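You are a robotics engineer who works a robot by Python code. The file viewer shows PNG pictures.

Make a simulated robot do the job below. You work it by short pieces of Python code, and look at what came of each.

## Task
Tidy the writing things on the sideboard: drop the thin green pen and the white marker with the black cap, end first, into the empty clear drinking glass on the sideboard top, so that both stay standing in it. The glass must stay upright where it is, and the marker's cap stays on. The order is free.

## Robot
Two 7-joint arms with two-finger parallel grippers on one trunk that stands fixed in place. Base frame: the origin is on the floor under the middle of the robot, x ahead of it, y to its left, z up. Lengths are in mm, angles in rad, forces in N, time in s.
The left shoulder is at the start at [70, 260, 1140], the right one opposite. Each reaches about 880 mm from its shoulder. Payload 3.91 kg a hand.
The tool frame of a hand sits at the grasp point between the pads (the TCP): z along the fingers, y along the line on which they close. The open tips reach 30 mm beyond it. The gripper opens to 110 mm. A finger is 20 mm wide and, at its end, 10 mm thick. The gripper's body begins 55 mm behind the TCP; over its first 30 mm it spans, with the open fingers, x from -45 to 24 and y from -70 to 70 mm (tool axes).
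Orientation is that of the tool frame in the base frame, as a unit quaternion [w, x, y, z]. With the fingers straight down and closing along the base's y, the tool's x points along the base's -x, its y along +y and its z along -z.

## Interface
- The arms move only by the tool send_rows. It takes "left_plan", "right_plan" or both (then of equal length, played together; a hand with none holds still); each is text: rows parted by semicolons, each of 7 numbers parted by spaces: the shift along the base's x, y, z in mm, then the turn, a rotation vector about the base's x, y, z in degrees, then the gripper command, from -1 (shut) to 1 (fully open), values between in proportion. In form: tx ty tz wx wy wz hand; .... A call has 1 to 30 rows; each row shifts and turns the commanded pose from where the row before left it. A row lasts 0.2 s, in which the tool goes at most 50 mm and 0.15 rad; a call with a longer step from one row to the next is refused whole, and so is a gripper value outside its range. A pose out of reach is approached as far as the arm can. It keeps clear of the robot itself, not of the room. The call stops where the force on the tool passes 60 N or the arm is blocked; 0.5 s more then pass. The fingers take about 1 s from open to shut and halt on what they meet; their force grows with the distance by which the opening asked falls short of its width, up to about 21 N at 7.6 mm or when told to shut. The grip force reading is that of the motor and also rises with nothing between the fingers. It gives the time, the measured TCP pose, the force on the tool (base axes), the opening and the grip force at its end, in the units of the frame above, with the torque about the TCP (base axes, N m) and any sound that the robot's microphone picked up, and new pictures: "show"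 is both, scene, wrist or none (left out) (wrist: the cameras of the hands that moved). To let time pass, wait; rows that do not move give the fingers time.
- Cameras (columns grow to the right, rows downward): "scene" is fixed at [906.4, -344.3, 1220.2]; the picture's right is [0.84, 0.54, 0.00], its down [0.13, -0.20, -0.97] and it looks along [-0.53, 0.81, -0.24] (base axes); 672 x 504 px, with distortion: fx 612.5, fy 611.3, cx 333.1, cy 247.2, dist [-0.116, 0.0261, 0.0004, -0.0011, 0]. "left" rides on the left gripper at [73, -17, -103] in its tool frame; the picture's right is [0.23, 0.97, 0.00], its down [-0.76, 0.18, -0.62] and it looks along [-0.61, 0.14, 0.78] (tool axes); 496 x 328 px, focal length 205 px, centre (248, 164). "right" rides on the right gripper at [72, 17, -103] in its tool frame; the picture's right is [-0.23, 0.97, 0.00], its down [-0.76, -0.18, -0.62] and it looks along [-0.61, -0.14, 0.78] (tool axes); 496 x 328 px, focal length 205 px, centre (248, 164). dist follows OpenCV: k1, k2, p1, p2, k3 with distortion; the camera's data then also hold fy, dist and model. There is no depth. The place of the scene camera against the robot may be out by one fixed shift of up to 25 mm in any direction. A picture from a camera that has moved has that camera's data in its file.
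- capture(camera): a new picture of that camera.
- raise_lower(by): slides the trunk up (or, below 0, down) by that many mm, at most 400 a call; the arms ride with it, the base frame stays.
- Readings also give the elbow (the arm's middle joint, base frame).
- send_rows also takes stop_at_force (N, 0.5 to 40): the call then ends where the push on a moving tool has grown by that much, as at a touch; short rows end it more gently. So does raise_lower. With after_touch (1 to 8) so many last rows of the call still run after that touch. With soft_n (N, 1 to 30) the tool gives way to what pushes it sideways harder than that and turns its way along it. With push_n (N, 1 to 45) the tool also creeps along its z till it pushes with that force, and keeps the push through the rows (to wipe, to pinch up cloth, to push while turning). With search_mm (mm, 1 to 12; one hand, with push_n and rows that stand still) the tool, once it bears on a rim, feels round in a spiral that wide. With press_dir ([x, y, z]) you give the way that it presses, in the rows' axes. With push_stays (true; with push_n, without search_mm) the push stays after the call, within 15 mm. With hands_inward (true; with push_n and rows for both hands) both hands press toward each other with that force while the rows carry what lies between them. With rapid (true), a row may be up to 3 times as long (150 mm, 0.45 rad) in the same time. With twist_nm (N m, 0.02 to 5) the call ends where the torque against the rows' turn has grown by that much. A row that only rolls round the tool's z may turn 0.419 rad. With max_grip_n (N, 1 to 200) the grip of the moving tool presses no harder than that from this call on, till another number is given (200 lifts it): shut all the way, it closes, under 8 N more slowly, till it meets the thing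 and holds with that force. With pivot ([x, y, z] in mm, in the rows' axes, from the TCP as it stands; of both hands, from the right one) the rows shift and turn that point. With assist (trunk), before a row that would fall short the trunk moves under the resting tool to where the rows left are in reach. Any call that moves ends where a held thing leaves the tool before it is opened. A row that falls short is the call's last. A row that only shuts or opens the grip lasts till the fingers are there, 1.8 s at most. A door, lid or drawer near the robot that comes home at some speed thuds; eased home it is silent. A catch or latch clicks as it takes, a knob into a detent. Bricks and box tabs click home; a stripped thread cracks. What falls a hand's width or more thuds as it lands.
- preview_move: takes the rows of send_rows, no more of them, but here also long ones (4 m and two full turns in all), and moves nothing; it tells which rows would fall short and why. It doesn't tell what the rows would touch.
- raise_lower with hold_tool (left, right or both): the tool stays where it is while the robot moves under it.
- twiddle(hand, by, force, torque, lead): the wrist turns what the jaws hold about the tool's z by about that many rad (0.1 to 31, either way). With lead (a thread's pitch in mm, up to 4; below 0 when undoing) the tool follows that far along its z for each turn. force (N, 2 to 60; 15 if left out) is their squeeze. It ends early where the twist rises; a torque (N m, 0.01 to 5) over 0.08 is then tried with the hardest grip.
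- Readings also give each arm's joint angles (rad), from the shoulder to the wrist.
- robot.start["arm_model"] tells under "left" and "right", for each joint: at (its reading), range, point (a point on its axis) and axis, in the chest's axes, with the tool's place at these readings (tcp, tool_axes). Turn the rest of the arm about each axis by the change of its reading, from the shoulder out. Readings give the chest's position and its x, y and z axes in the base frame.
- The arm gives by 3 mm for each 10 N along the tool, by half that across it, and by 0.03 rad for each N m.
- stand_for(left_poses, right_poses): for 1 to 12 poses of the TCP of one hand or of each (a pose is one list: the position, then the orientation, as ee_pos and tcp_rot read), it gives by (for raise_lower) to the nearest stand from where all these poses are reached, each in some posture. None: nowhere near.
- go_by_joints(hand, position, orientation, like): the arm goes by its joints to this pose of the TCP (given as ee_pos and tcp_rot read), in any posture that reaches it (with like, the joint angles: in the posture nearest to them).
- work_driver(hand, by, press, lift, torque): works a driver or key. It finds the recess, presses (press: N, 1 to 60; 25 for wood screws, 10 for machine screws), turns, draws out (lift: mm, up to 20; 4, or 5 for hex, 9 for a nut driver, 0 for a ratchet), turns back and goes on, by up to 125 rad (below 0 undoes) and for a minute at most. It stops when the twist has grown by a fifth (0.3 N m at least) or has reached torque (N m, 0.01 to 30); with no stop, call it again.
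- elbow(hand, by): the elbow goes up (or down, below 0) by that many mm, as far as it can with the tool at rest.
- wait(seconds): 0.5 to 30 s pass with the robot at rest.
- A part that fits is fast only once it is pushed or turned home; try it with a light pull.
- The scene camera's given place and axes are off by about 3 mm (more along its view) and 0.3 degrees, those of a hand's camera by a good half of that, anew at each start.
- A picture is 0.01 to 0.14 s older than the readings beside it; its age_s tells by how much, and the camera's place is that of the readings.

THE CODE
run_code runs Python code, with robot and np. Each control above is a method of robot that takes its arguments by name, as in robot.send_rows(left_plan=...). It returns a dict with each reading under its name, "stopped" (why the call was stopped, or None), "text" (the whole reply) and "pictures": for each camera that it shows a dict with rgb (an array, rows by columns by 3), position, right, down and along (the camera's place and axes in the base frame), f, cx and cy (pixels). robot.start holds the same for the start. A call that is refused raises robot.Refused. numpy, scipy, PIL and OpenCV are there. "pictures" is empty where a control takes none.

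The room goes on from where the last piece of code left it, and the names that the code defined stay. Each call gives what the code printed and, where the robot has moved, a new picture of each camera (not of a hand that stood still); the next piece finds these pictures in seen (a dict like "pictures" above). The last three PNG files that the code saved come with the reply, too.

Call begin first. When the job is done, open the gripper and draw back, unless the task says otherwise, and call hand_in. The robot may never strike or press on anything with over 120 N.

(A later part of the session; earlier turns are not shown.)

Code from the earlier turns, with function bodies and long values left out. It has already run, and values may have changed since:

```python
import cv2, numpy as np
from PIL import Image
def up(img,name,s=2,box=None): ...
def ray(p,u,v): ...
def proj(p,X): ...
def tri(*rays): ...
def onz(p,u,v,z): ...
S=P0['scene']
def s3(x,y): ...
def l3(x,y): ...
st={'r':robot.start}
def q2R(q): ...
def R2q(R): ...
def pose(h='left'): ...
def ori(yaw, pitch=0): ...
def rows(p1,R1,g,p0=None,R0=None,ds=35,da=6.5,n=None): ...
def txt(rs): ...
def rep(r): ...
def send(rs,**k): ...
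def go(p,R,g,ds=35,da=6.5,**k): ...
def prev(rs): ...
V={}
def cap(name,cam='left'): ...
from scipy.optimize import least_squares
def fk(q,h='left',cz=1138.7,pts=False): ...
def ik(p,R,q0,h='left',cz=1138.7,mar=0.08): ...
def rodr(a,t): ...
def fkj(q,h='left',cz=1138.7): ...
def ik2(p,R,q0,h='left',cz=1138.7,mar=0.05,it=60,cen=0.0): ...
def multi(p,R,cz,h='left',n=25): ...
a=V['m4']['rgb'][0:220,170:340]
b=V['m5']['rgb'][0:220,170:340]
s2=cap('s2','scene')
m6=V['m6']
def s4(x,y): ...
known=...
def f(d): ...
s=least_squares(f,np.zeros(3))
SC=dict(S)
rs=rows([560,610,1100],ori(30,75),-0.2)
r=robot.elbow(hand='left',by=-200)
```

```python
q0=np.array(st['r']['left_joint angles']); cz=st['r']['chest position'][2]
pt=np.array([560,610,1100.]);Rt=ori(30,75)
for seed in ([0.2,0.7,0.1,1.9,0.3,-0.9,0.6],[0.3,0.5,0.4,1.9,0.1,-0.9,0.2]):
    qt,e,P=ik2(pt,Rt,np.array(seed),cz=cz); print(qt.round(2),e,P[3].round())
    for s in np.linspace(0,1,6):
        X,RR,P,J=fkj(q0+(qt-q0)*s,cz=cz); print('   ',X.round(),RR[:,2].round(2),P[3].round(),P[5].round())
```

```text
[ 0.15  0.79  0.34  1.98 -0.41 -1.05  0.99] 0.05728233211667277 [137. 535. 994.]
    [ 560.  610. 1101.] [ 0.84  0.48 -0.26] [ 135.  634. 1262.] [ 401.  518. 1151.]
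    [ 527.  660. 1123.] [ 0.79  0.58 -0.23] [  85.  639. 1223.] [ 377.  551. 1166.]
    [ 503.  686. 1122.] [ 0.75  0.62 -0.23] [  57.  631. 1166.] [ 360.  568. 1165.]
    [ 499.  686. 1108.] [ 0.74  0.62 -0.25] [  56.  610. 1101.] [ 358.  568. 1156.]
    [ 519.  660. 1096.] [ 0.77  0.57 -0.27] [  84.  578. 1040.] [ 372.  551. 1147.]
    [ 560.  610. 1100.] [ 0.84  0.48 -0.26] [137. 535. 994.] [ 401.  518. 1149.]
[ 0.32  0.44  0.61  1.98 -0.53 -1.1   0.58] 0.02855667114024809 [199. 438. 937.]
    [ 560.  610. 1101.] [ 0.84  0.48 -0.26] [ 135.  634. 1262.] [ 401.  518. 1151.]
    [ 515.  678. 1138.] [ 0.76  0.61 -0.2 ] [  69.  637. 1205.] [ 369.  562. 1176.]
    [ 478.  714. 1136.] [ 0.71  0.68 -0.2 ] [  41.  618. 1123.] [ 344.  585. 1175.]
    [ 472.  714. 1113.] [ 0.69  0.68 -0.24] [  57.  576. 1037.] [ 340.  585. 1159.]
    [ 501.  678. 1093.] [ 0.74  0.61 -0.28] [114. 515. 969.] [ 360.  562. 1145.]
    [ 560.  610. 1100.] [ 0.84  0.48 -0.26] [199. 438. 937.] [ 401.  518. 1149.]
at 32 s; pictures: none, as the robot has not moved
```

```python
r=robot.go_by_joints(hand='left',position=[560,610,1100],orientation=R2q(ori(30,75)),like=[0.32,0.44,0.61,1.98,-0.53,-1.1,0.58]); rep(r)
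r1=rows([600,600,950],ori(10,30),-0.1)
r2=rows([559,590,870],ori(3,0),-0.1,p0=np.array([600,600,950.]),R0=ori(10,30))
prev(r1+r2)
for cz in (1247,1280,1310):
    for z in (831,870,900):
        print(cz,z,*multi([559,590,z],ori(3),cz)[:2],sep='\n    ')
```

```text
t 34.3 stop None pos [ 560.8  610.  1099.3] x [-0.23  -0.128 -0.965] z [ 0.836  0.482 -0.263] F [0.3, 0.6, -0.5] w 44.2 gf 0.0 
  q [0.056, 1.216, -0.026, 1.984, -0.187, -1.004, 1.405] elbow [106.2, 616.9, 1123.1] chest [-0.7, -0.9, 1249.7]
every row is in reach
1247
    831
    (0.32, array([ 0.76,  0.49,  0.59,  0.76, -1.03, -1.69,  0.34]), array([ 312.,  454., 1029.]))
    (0.24, array([ 0.66,  0.39,  0.43,  1.02,  0.12, -1.77, -0.63]), array([303., 416., 991.]))
1247
    870
    (0.13, array([ 0.69,  0.39,  0.56,  1.09, -0.3 , -1.88, -0.32]), array([310., 418., 999.]))
    (0.11, array([ 1.35,  0.83, -1.56,  0.66, -1.36,  0.03,  1.46]), array([ 341.,  519., 1186.]))
1247
    900
    (0.07, array([ 1.47,  0.32,  1.76,  0.74,  1.39,  0.05, -2.59]), array([ 418.,  407., 1206.]))
    (0.05, array([ 0.7 ,  0.41,  0.44,  1.16,  0.01, -1.95, -0.55]), array([ 311.,  423., 1003.]))
1280
    831
    (0.45, array([ 0.72,  0.51,  0.49,  0.7 , -0.88, -1.55,  0.25]), array([ 304.,  457., 1056.]))
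    (0.44, array([ 0.79,  0.36,  0.35,  0.72,  0.86, -1.56, -1.31]), array([ 339.,  404., 1054.]))
1280
    870
    (0.27, array([ 0.75,  0.47,  0.63,  0.8 , -0.99, -1.73,  0.28]), array([ 313.,  448., 1057.]))
    (0.22, array([ 0.66,  0.39,  0.44,  1.03,  0.08, -1.78, -0.6 ]), array([ 303.,  417., 1025.]))
1280
    900
    (0.14, array([ 0.69,  0.39,  0.56,  1.08, -0.32, -1.87, -0.31]), array([ 309.,  419., 1032.]))
    (0.12, array([ 1.35,  0.83, -1.57,  0.66, -1.35,  0.04,  1.46]), array([ 342.,  518., 1218.]))
1310
    831
    (0.54, array([ 0.73,  0.54,  0.36,  0.58, -0.81, -1.4 ,  0.23]), array([ 305.,  464., 1093.]))
    (0.54, array([ 0.83,  0.35,  0.47,  0.58,  0.81, -1.4 , -1.31]), array([ 347.,  401., 1093.]))
1310
    870
    (0.41, array([ 0.77,  0.55,  0.43,  0.63, -1.05, -1.51,  0.42]), array([ 309.,  470., 1103.]))
    (0.37, array([ 0.75,  0.38,  0.31,  0.8 ,  0.78, -1.64, -1.21]), array([ 329.,  408., 1075.]))
1310
    900
    (0.27, array([ 0.75,  0.47,  0.63,  0.8 , -0.99, -1.73,  0.28]), array([ 313.,  448., 1087.]))
    (0.22, array([ 0.66,  0.39,  0.44,  1.03,  0.08, -1.78, -0.6 ]), array([ 303.,  417., 1055.]))
at 34 s; pictures: scene
```

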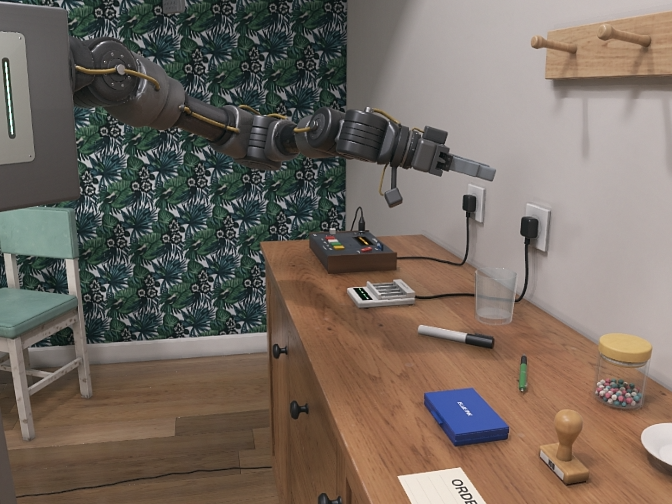

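```python
rep(robot.raise_lower(by=55))
rep(robot.elbow(hand='left',by=-130))
r1=rows([590,590,970],ori(8,30),-0.1)
prev(r1); send(r1)
r2=rows([545,585,900],ori(3,0),-0.1,ds=20,da=5)
prev(r2)
```

```text
t 35.6 stop None pos [ 560.4  610.3 1154.8] x [-0.229 -0.13  -0.965] z [ 0.834  0.485 -0.263] F [0.0, 0.6, 0.5] w 44.2 gf 0.0 
  q [0.051, 1.206, -0.007, 1.984, -0.199, -1.004, 1.4] elbow [107.7, 613.6, 1171.0] chest [0.3, 0.8, 1305.2]
t 37.0 stop None pos [ 560.8  610.6 1154.5] x [-0.227 -0.128 -0.965] z [ 0.835  0.484 -0.26 ] F [0.2, 0.4, 0.0] w 44.2 gf 0.1 
  q [0.162, 0.74, 0.372, 1.979, -0.412, -1.049, 0.929] elbow [139.3, 524.2, 1043.9] chest [0.4, 0.4, 1305.5]
every row is in reach
t 39.1 stop None pos [588.1 588.3 970.8] x [-0.856 -0.122 -0.503] z [ 0.499  0.062 -0.864] F [1.3, 0.9, 0.5] w 49.1 gf 0.1 
  q [0.595, 0.867, -0.031, 1.255, -1.344, -0.74, 1.326] elbow [232.7, 549.1, 1117.3] chest [0.1, 0.5, 1304.4]
every row is in reach
at 39 s; pictures: scene, right, left
```

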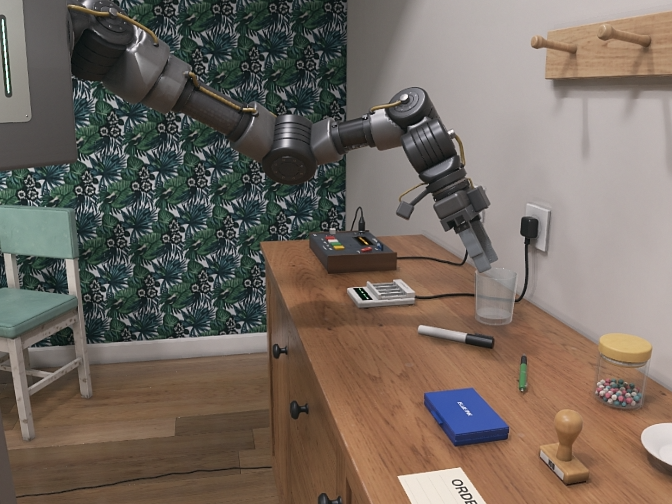

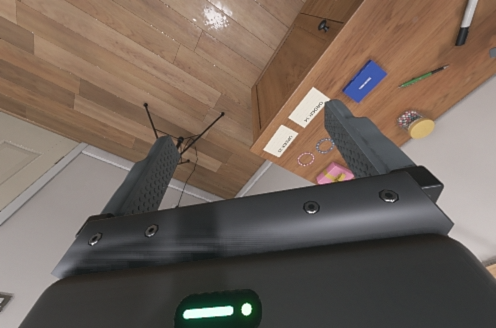

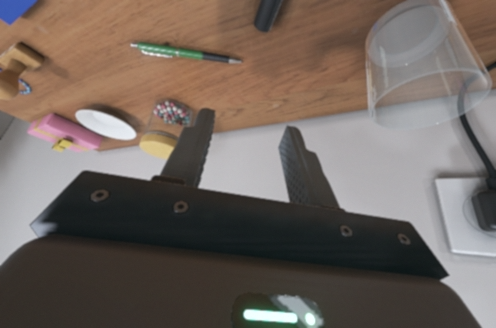

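```python
rep(robot.elbow(hand='left',by=-60))
r2=rows([540,588,900],ori(3,0),-0.1,ds=15,da=4)
prev(r2); send(r2)
up(cap('n1')['rgb'],'a.png',3)
```

```text
t 40.0 stop None pos [589.5 589.9 970.3] x [-0.856 -0.124 -0.503] z [ 0.499  0.062 -0.864] F [-0.6, 0.1, -0.2] w 49.1 gf 0.1 
  q [0.592, 0.723, 0.258, 1.21, -1.45, -0.955, 1.173] elbow [251.2, 513.9, 1089.3] chest [1.5, 0.3, 1304.3]
every row is in reach
t 42.1 stop None pos [540.6 587.8 899.7] x [-0.999 -0.048 -0.002] z [ 0.002  0.002 -1.   ] F [-0.2, -0.2, 0.2] w 49.1 gf 0.0 
  q [1.087, 0.852, -0.969, 0.672, -1.456, -0.368, 1.323] elbow [314.3, 530.4, 1198.0] chest [0.9, -0.4, 1307.9]
at 42 s; pictures: scene, left, a.png
```

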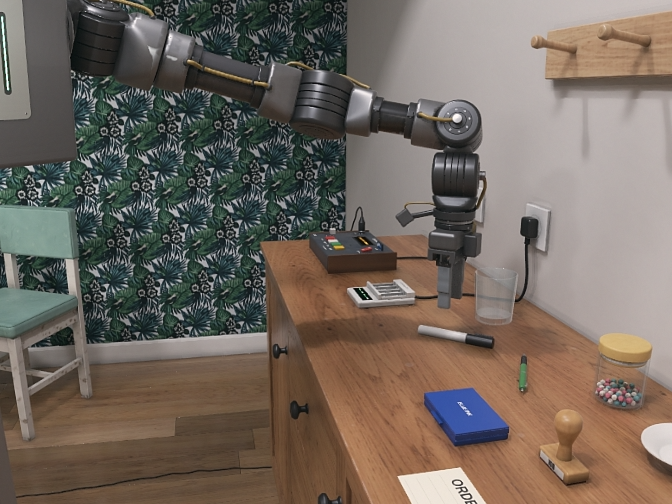

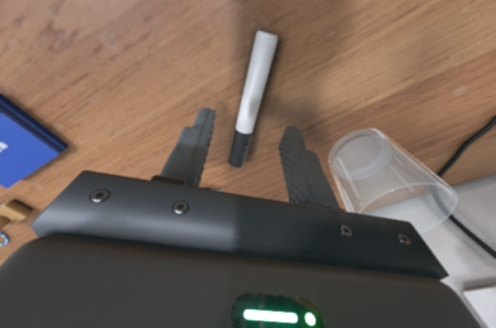

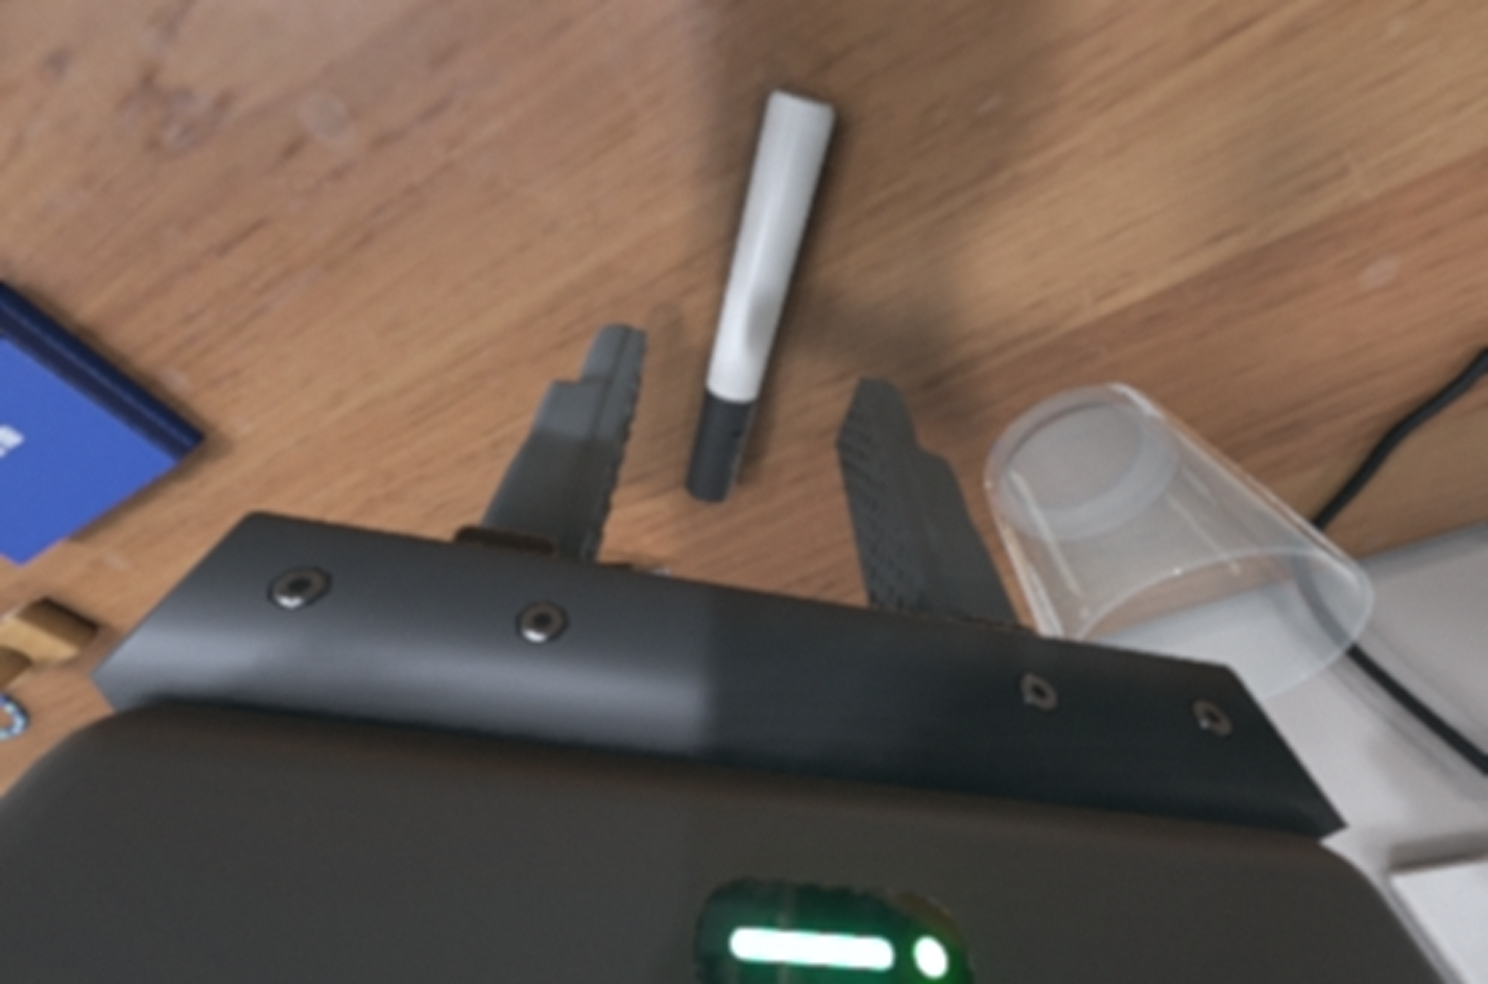

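```python
n1=V['n1']
a=onz(n1,*l3(802,103),809); j=onz(n1,*l3(731,391),809); b=onz(n1,*l3(708,487),810)
print(a,j,b,np.linalg.norm(a-b),np.linalg.norm(a-j),np.degrees(np.arctan2(*(b-a)[1::-1])))
u=(b-a)/np.linalg.norm(b-a); gp=a+u*68; print(gp)
prev(rows([gp[0],gp[1],831],ori(3),-0.1,ds=10))
```

```text
[483.6 588.9 809. ] [573.6 593.5 809. ] [617.6 595.9 810. ] 134.1864374666829 90.11747888173525 2.9903449751653746
[551.50552139 592.44730336 809.50675762]
every row is in reach
at 42 s; pictures: scene
```

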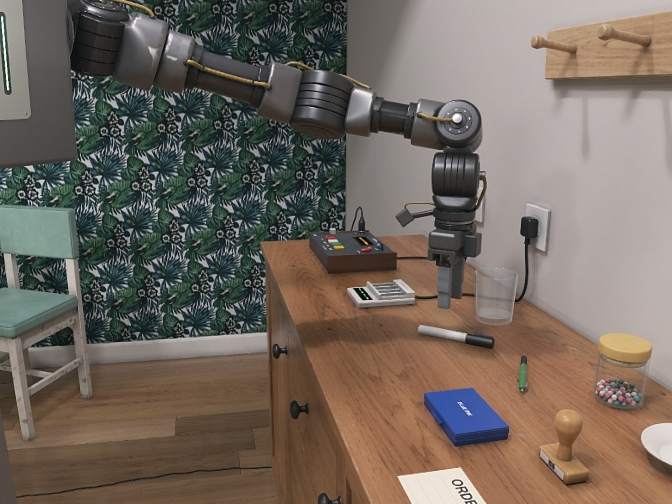

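```python
go([556.5,592,895],ori(3),-0.2,ds=10)
rep(robot.raise_lower(by=-45))
go([556.5,592,837],ori(3),-0.2,ds=6)
r=send([[0,0,-1,0,0,0,-0.2]]*10,stop_at_force=3)
up(cap('n2')['rgb'],'a.png',3)
```

```text
t 43.2 stop None pos [555.1 592.8 894.4] x [-0.998 -0.056  0.002] z [-0.002  0.006 -1.   ] F [-0.5, 0.0, -0.6] w 44.3 gf 0.1 
  q [1.166, 0.757, -1.033, 0.421, -1.398, -0.349, 1.182] elbow [348.5, 501.5, 1204.8] chest [-0.1, 1.6, 1306.9]
t 44.4 stop None pos [555.1 591.2 850.1] x [-0.998 -0.056  0.002] z [-0.002  0.006 -1.   ] F [0.2, -0.1, 0.4] w 44.3 gf 0.1 
  q [1.168, 0.766, -1.054, 0.442, -1.4, -0.332, 1.203] elbow [344.1, 503.6, 1158.2] chest [0.4, -0.2, 1261.8]
t 45.5 stop None pos [557.6 594.4 836.4] x [-0.998 -0.056  0.002] z [-0.002 -0.002 -1.   ] F [-0.5, -0.6, -0.8] w 44.3 gf 0.0 
  q [1.183, 0.71, -1.086, 0.291, -1.347, -0.29, 1.103] elbow [358.0, 483.7, 1162.2] chest [-0.7, 0.7, 1262.1]
t 48.0 stop stopped in row 10 (left hand): the force on the tool changed by as much as was asked; the commanded pose now lies on the row's line, as far along as the tool got pos [555.5 593.7 830.1] x [-0.999 -0.05   0.   ] z [ 0.    -0.002 -1.   ] F [-0.5, -0.2, 0.2] w 44.2 gf 0.0 
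  q [1.187, 0.684, -1.101, 0.223, -1.325, -0.271, 1.056] elbow [364.8, 477.4, 1159.3] chest [-0.8, 0.6, 1262.1]
at 48 s; pictures: scene, right, left, a.png
```

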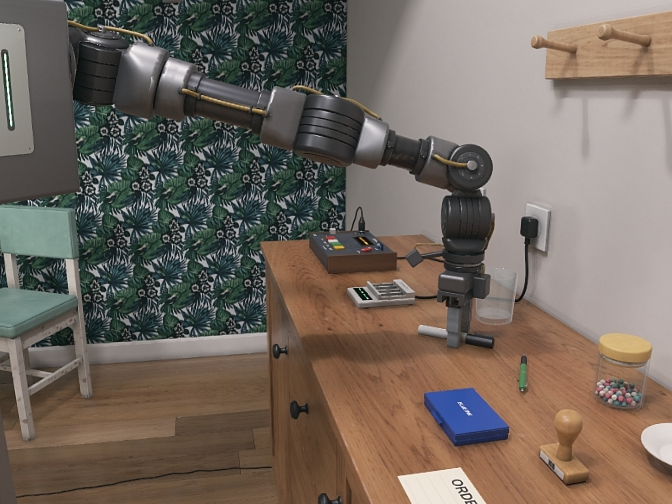

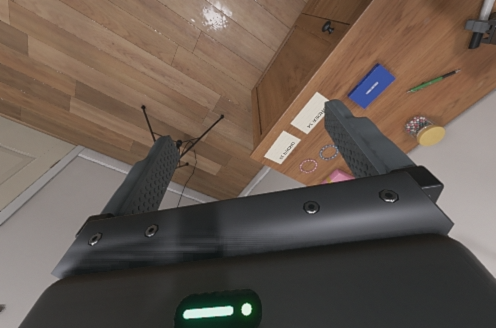

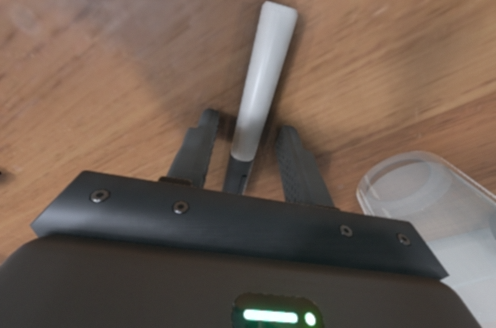

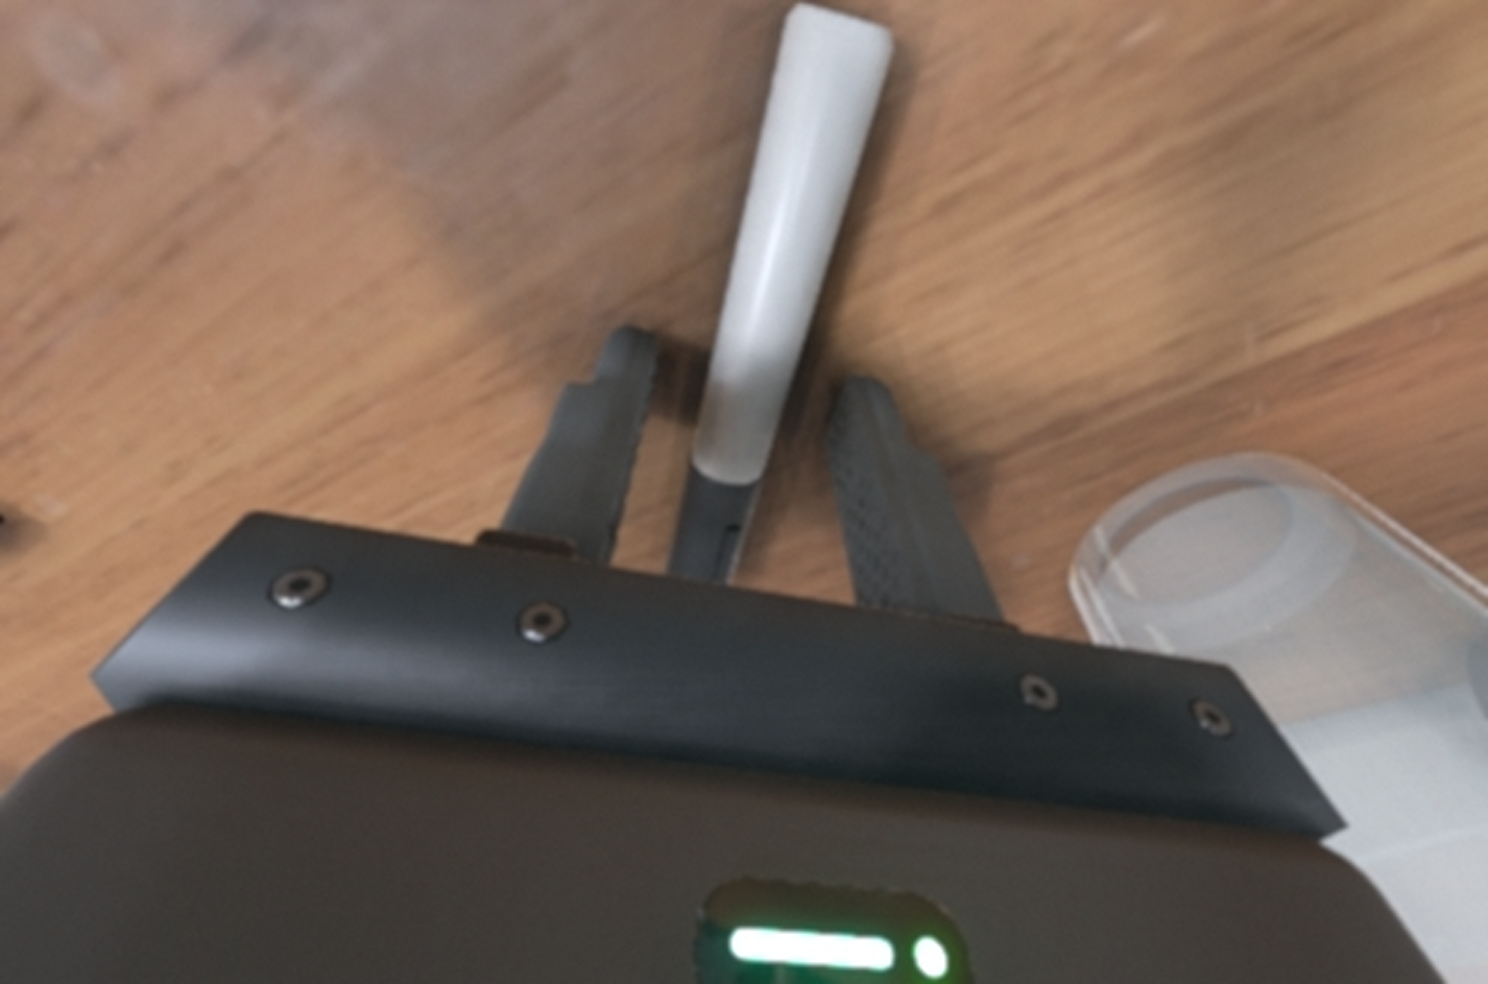

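```python
send([[0,0,0.6,0,0,0,-0.2]])
send([[0,0,0,0,0,0,-0.4],[0,0,0,0,0,0,-0.55],[0,0,0,0,0,0,-0.7],[0,0,0,0,0,0,-1],[0,0,0,0,0,0,-1]])
cap('n3');cap('n3s','scene')
send([[0,0,3,0,0,0,-1]]*5)
cap('n4');cap('n4s','scene')
rep(robot.wait(seconds=8))
cap('n5');cap('n5s','scene')
up(np.hstack([V[k]['rgb'][0:220,190:320] for k in ('n3','n4','n5')]),'a.png',4)
up(np.vstack([V[k]['rgb'][300:360,400:520] for k in ('n3s','n4s','n5s')]),'b.png',6)
```

```text
t 48.2 stop None pos [555.5 593.8 830.1] x [-0.999 -0.05   0.   ] z [ 0.    -0.004 -1.   ] F [-0.2, 0.9, 1.2] w 44.2 gf 0.1 
  q [1.187, 0.684, -1.101, 0.223, -1.323, -0.271, 1.056] elbow [364.8, 477.4, 1159.3] chest [-0.9, 0.7, 1262.1]
t 50.2 stop None pos [555.4 593.4 830.1] x [-0.999 -0.05   0.   ] z [ 0.    -0.002 -1.   ] F [-0.6, 0.5, 1.4] w 16.2 gf 21.0 
  q [1.182, 0.691, -1.096, 0.246, -1.326, -0.276, 1.068] elbow [358.2, 478.7, 1157.5] chest [-1.0, 0.7, 1262.1]
t 51.7 stop None pos [556.5 592.8 846.1] x [-0.999 -0.05  -0.002] z [ 0.002  0.    -1.   ] F [0.3, 0.1, 0.1] w 16.2 gf 20.6 
  q [1.175, 0.745, -1.065, 0.379, -1.379, -0.314, 1.15] elbow [348.1, 496.4, 1162.4] chest [-0.9, 1.0, 1262.1]
t 59.7 stop None pos [557.  592.6 846.3] x [-0.999 -0.048 -0.002] z [ 0.002  0.    -1.   ] F [1.7, -0.2, 0.0] w 16.2 gf 20.4 
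  q [1.176, 0.744, -1.065, 0.375, -1.377, -0.314, 1.148] elbow [350.0, 496.4, 1160.9] chest [-0.8, 0.9, 1262.1]
at 60 s; pictures: scene, left, a.png, b.png
```

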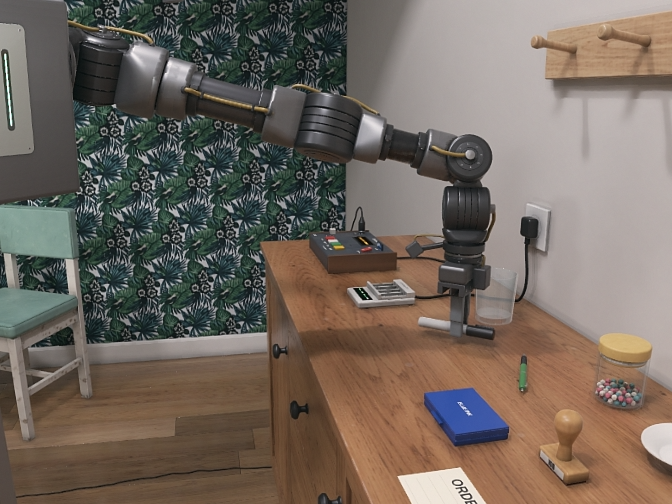

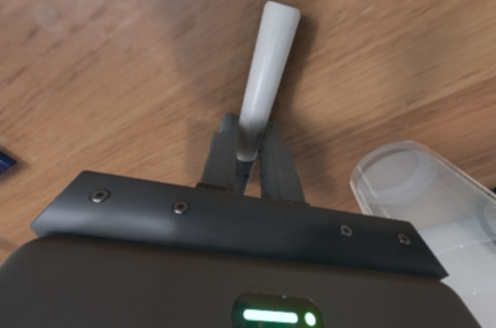

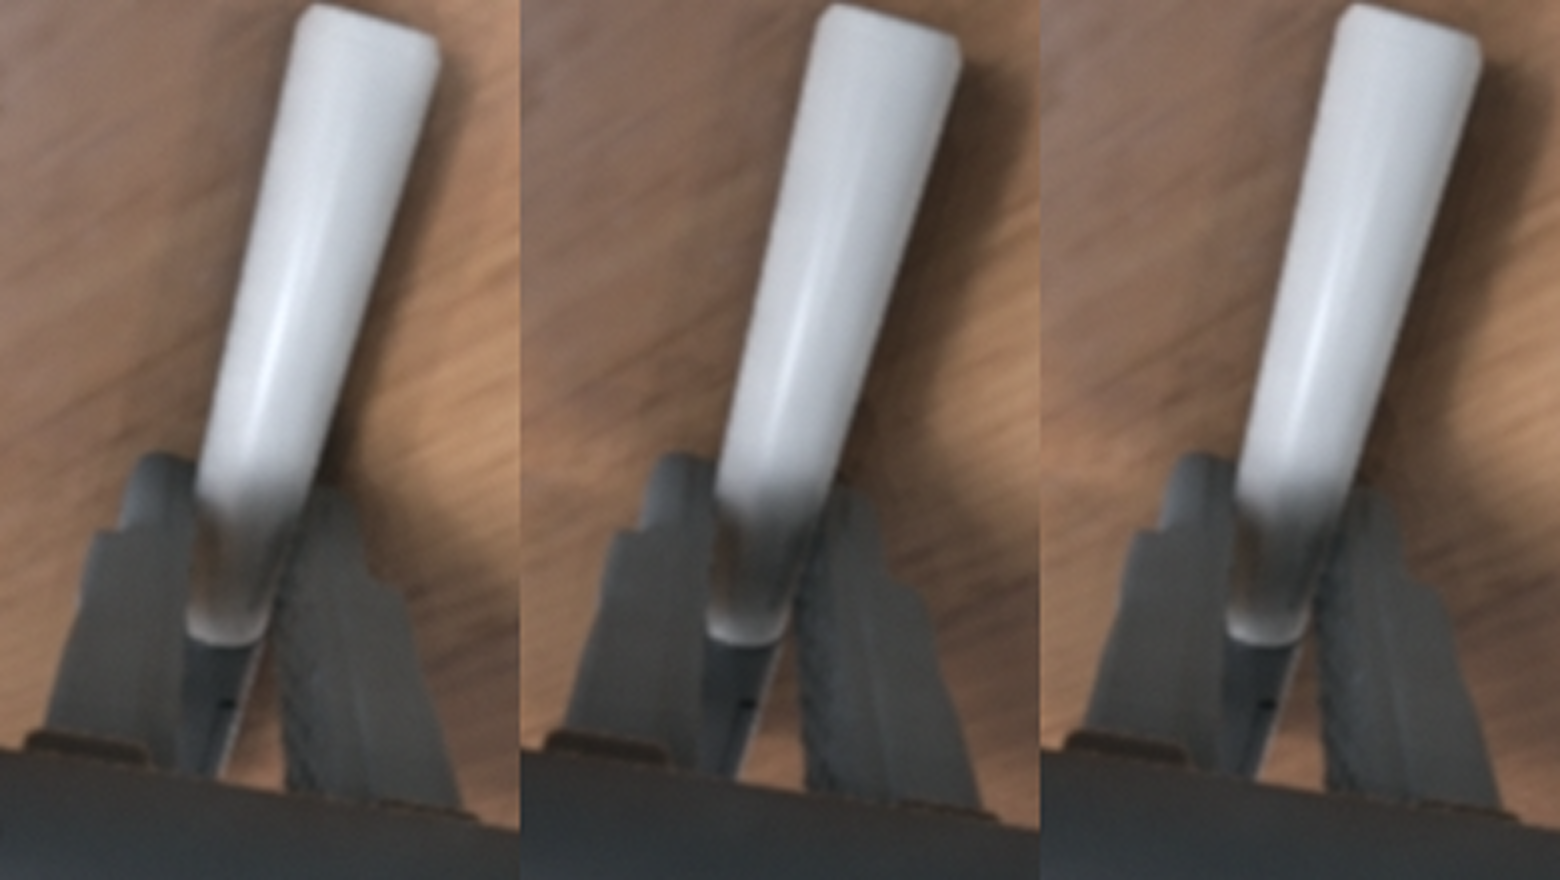

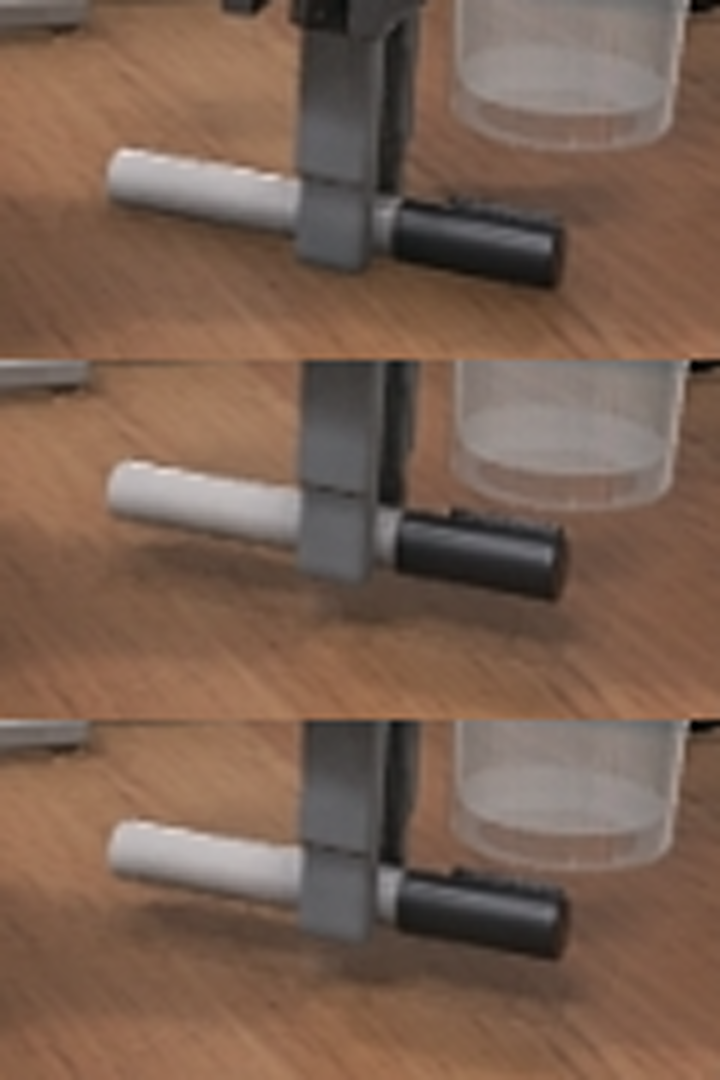

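```python
go([556,590,865],ori(3,0),-1,ds=5)
rs=rows([555,588,892],ori(12,35),-1,ds=8,da=2); prev(rs); r=send(rs)
cap('n6')
if not r['stopped']:
    rs=rows([545,605,918],ori(30,72),-1,ds=8,da=2); r=send(rs)
cap('n7')
up(np.hstack([V[k]['rgb'][0:220,190:320] for k in ('n5','n6','n7')]),'a.png',4)
```

```text
t 61.0 stop None pos [556.9 589.4 863.5] x [-0.998 -0.058  0.008] z [-0.008 -0.006 -1.   ] F [-0.2, -0.2, -1.2] w 16.2 gf 20.8 
  q [1.19, 0.771, -1.042, 0.452, -1.438, -0.34, 1.215] elbow [344.3, 503.5, 1169.5] chest [-0.5, 0.6, 1262.1]
every row is in reach
t 65.3 stop None pos [553.8 588.7 892.9] x [-0.796 -0.172 -0.58 ] z [ 0.568  0.122 -0.814] F [0.2, 1.4, 0.0] w 16.2 gf 20.8 
  q [0.637, 1.23, -0.824, 1.538, -0.768, -0.442, 1.73] elbow [176.6, 610.1, 1156.2] chest [0.6, 1.1, 1259.2]
t 70.5 stop None pos [547.  605.1 917.7] x [-0.273 -0.15  -0.95 ] z [ 0.821  0.478 -0.312] F [-1.1, -0.5, 0.0] w 16.2 gf 20.9 
  q [0.286, 1.192, -0.949, 1.705, 0.593, -0.806, 1.25] elbow [136.5, 601.5, 1107.5] chest [0.7, 1.1, 1259.2]
at 70 s; pictures: scene, left, a.png
```

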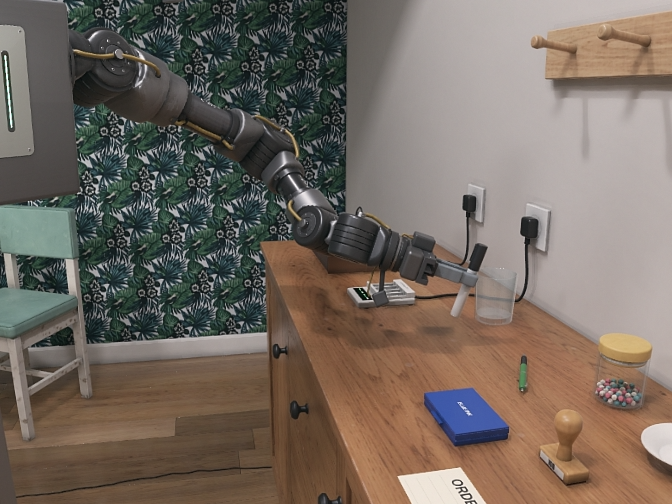

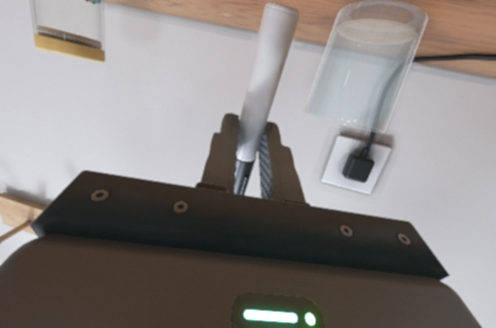

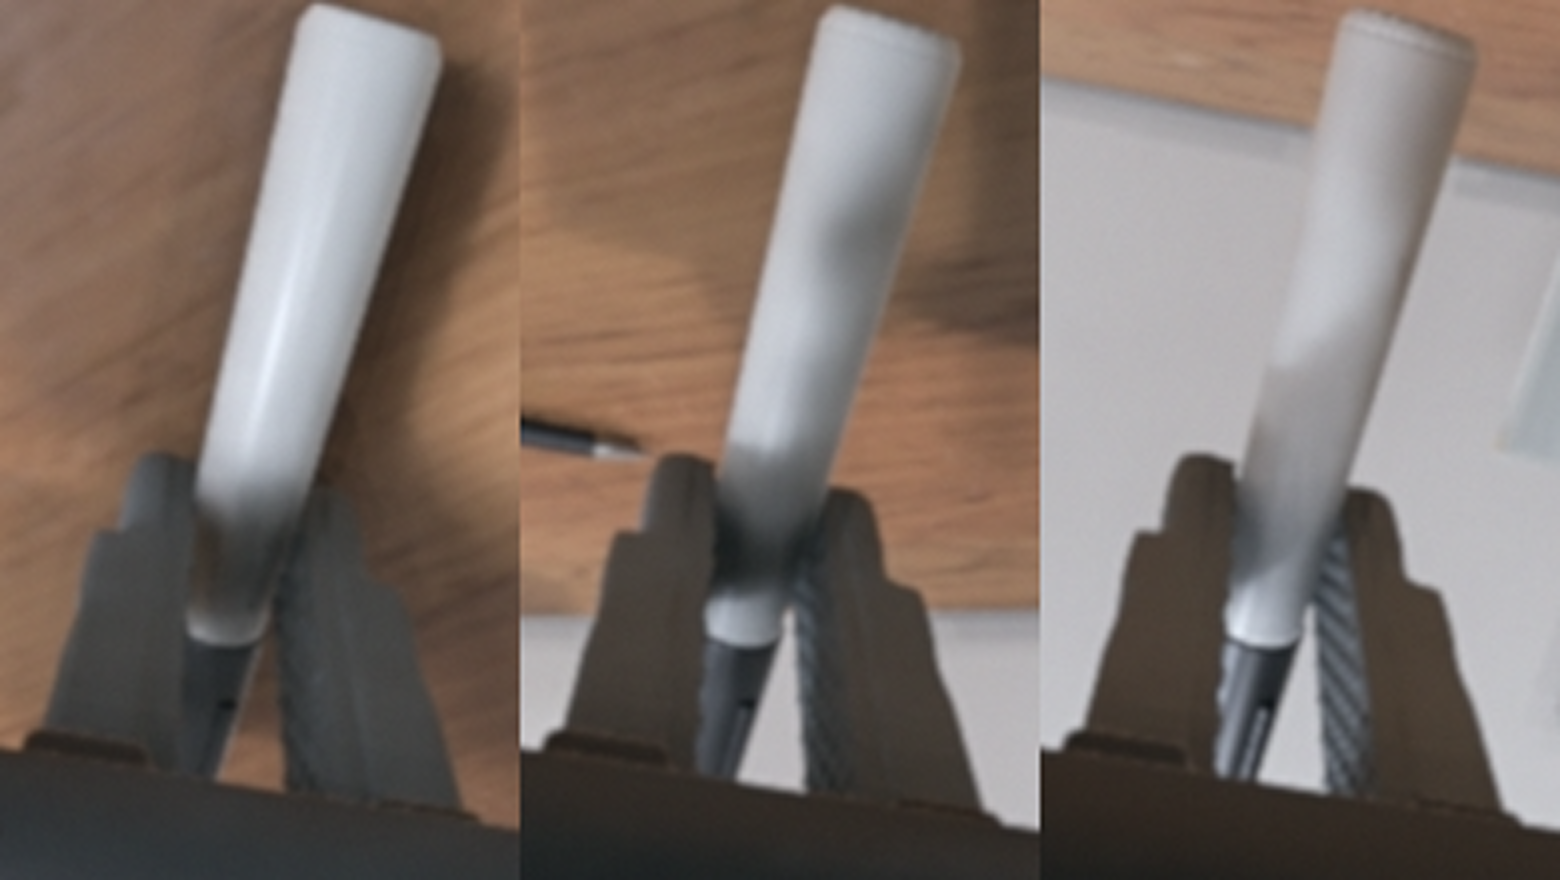

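```python
def overlay(pic,pts,box,s,name,camd=None,segs=()):
    img=cv2.resize(pic['rgb'][box[1]:box[3],box[0]:box[2]],None,fx=s,fy=s,interpolation=cv2.INTER_CUBIC).copy()
    c=camd or pic
    def P(X): 
        uv=(proj(c,X)-box[:2]+.5)*s-.5; return (int(round(uv[0])),int(round(uv[1])))
    for X in pts: cv2.circle(img,P(X),2,(255,0,0),-1)
    for a,b in segs: cv2.line(img,P(a),P(b),(255,255,0),1)
    Image.fromarray(img).save(name)
def T(v):
    p,R=pose(); return p+R.apply(v)
ring=[np.array([571+40*np.cos(t),732+40*np.sin(t),893]) for t in np.linspace(0,6.28,24)]
sc=cap('tmp','scene')
overlay(sc,ring+[T([10,-18,30]),T([-10,-18,30])],np.array([410,225,530,335]),8,'a.png',SC,[(T([72,0,21]),T([-62,0,21]))])
```

```text
at 70 s; pictures: a.png
```

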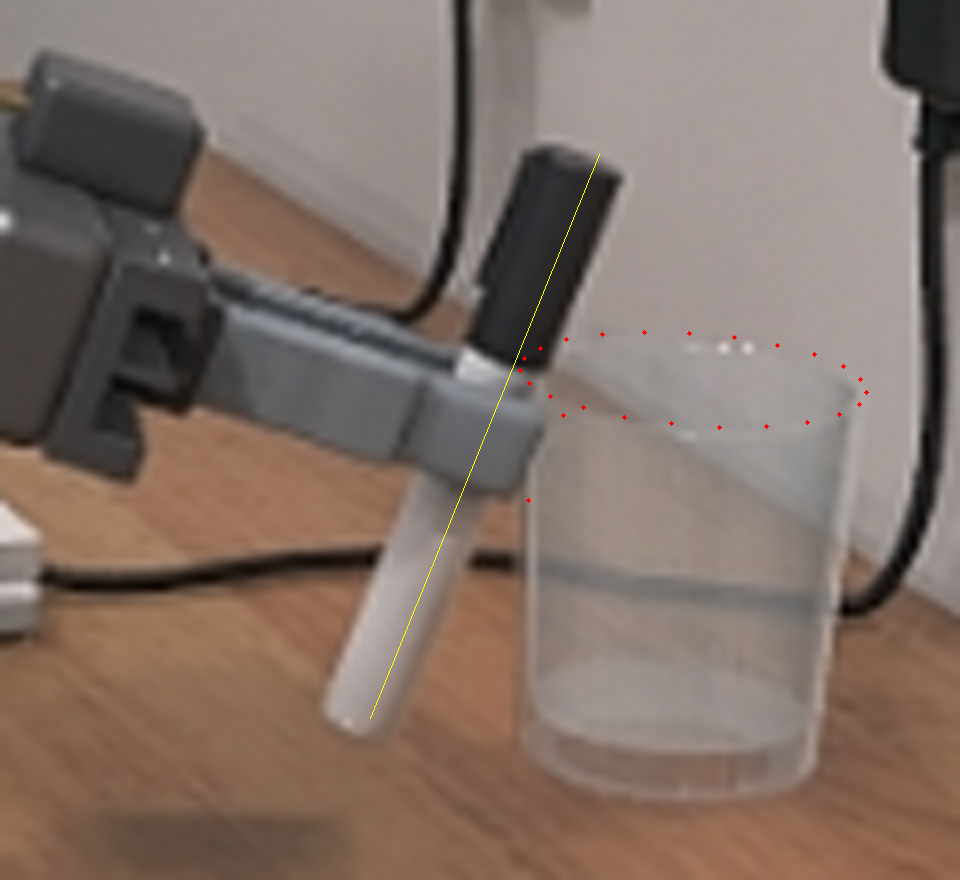

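```python
Gc=np.array([572,733.])
hd=40; hv=np.array([np.cos(np.radians(hd)),np.sin(np.radians(hd))])
Rrel=ori(hd,72)
xy=Gc+8*hv-Rrel.apply([0,0,21])[:2]; print(xy)
r1=rows([548,620,993],Rrel,-1,ds=8,da=2)
r2=rows([xy[0],xy[1],993],Rrel,-1,p0=np.array([548,620,993.]),R0=Rrel,ds=8)
prev(r1+r2)
r=send(r1+r2)
cap('n8')
sc=cap('tmp','scene')
overlay(sc,ring,np.array([410,175,550,335]),6,'a.png',SC,[(T([72,0,21]),T([-62,0,21]))])
print('lower end',T([72,0,21]))
```

```text
[562.8287728  725.30442664]
every row is in reach
t 75.7 stop None pos [562.5 724.3 994. ] x [-0.232 -0.199 -0.952] z [ 0.729  0.613 -0.306] F [0.1, 0.3, 0.7] w 16.2 gf 21.1 
  q [0.353, 1.307, -0.735, 1.545, 0.175, -0.796, 1.548] elbow [132.0, 618.9, 1157.2] chest [-0.3, 0.8, 1261.7]
lower end [561.09019349 722.82767413 919.0277071 ]
at 76 s; pictures: scene, left, a.png
```

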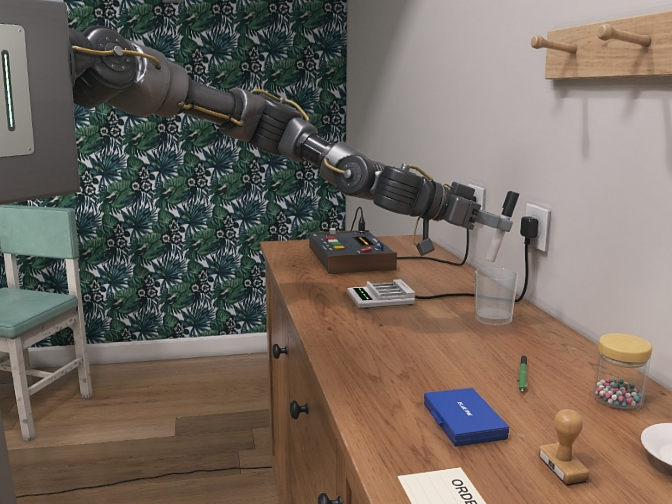

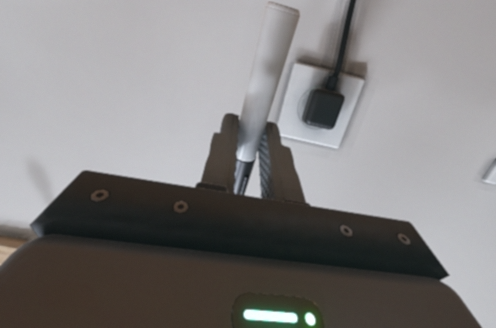

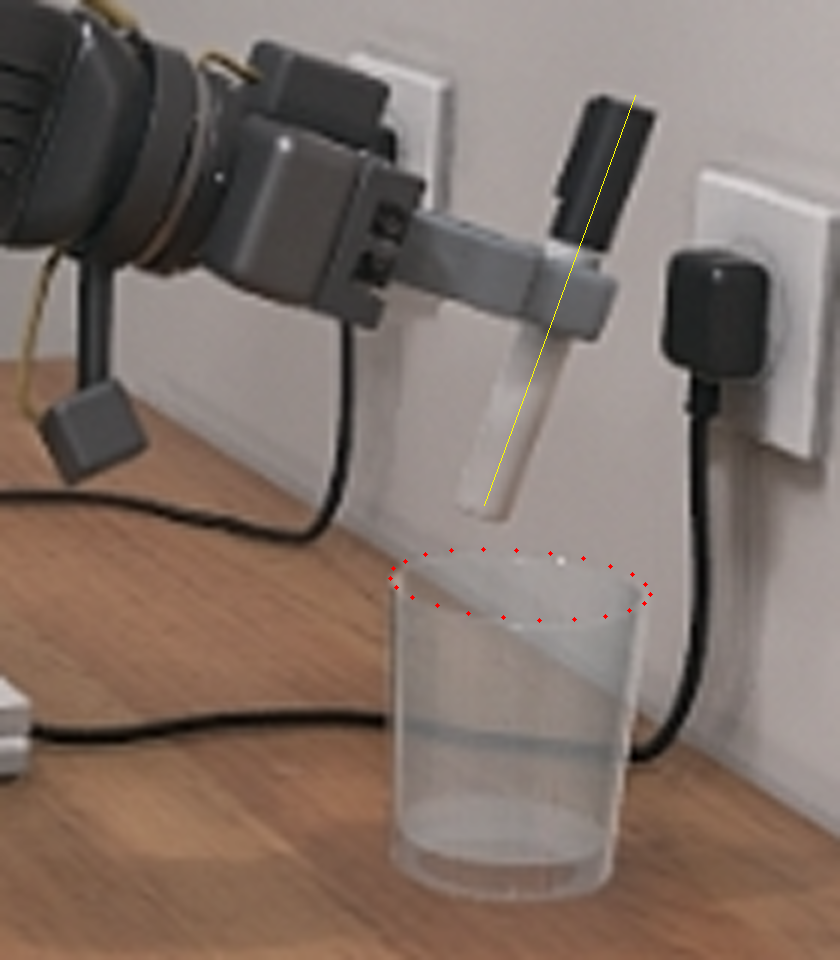

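```python
xy2=xy+2*hv
r=go([xy2[0],xy2[1],945],Rrel,-1,ds=4,stop_at_force=2.5)
n9=cap('n9')
overlay(n9,ring,np.array([130,0,400,200]),5,'b.png')
sc=cap('tmp','scene')
overlay(sc,ring,np.array([410,175,550,335]),6,'a.png',SC,[(T([72,0,21]),T([-62,0,21]))])
```

```text
t 79.3 stop None pos [563.2 726.5 943.1] x [-0.239 -0.204 -0.949] z [ 0.725  0.613 -0.314] F [0.5, -0.1, 0.5] w 16.2 gf 20.7 
  q [0.354, 1.218, -0.805, 1.419, 0.276, -0.723, 1.497] elbow [142.3, 608.7, 1128.8] chest [0.6, 0.9, 1262.9]
at 79 s; pictures: scene, left, b.png, a.png
```

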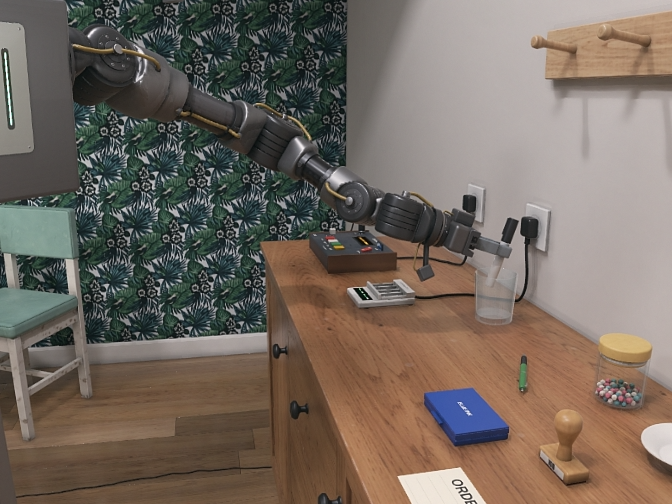

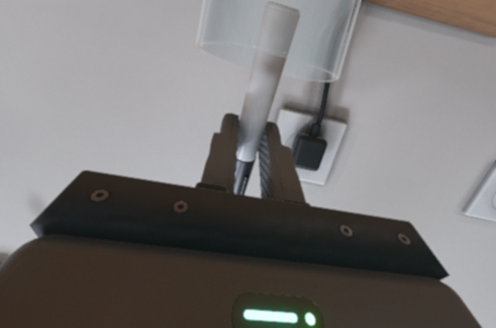

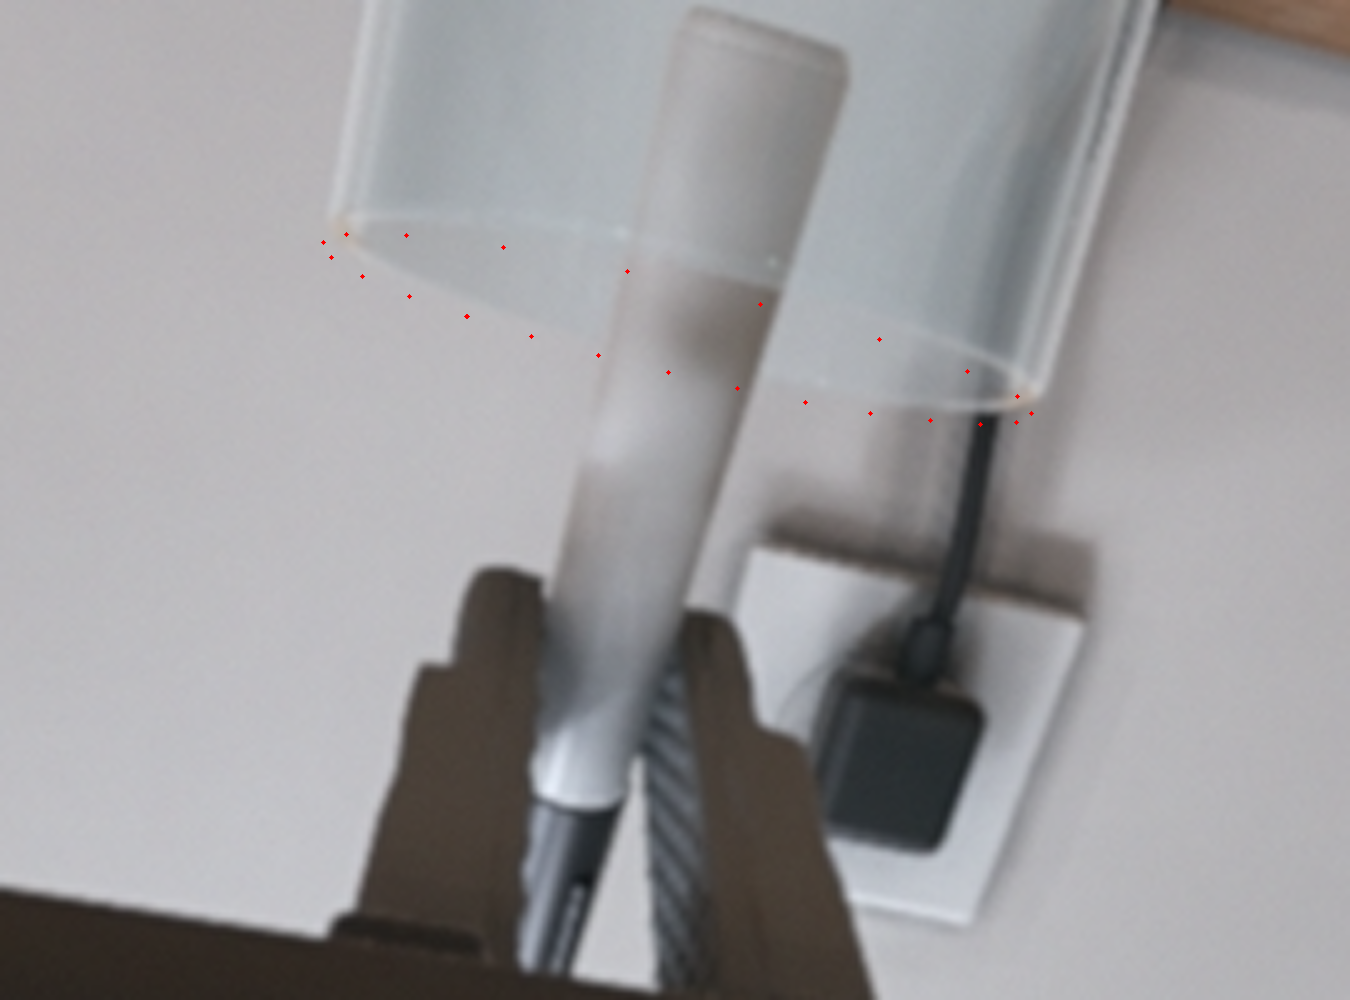

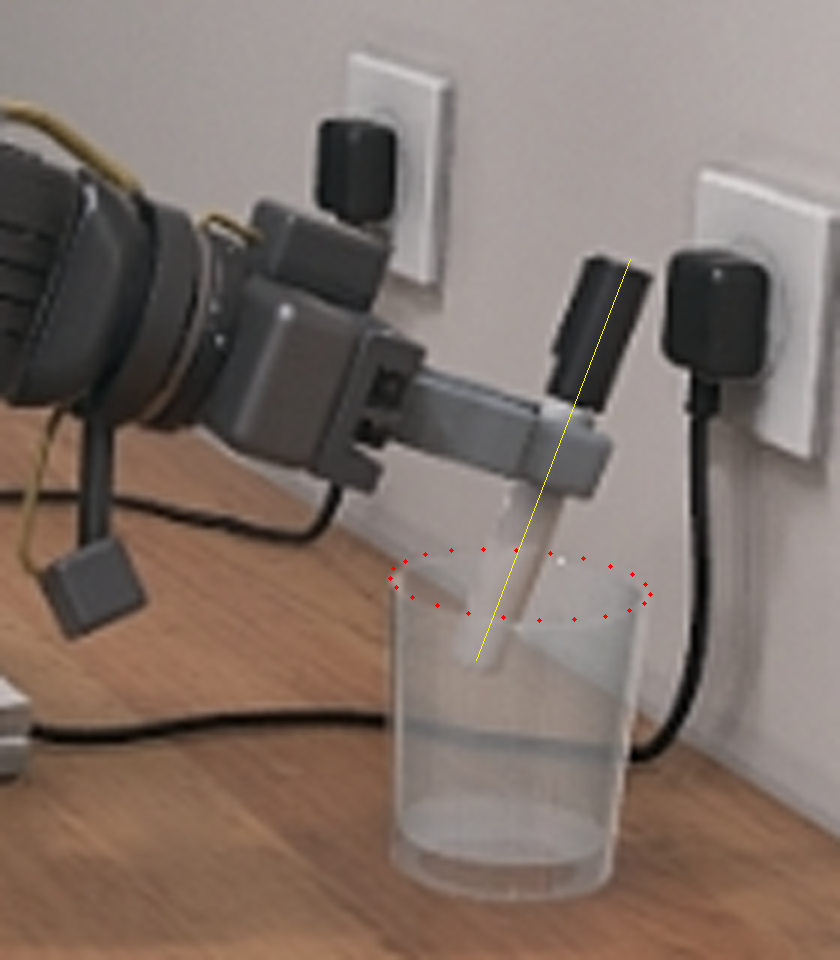

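```python
r=go([xy2[0],xy2[1],914],Rrel,-1,ds=3,stop_at_force=2.5)
sc=cap('tmp','scene')
up(sc['rgb'],'a.png',6,(410,195,550,335))
```

```text
t 81.7 stop None pos [562.9 729.4 913.8] x [-0.235 -0.197 -0.952] z [ 0.734  0.605 -0.307] F [-0.4, -0.2, 0.3] w 16.2 gf 21.4 
  q [0.346, 1.159, -0.827, 1.333, 0.34, -0.66, 1.463] elbow [148.6, 594.2, 1108.4] chest [0.6, 0.8, 1262.9]
at 82 s; pictures: scene, left, a.png
```

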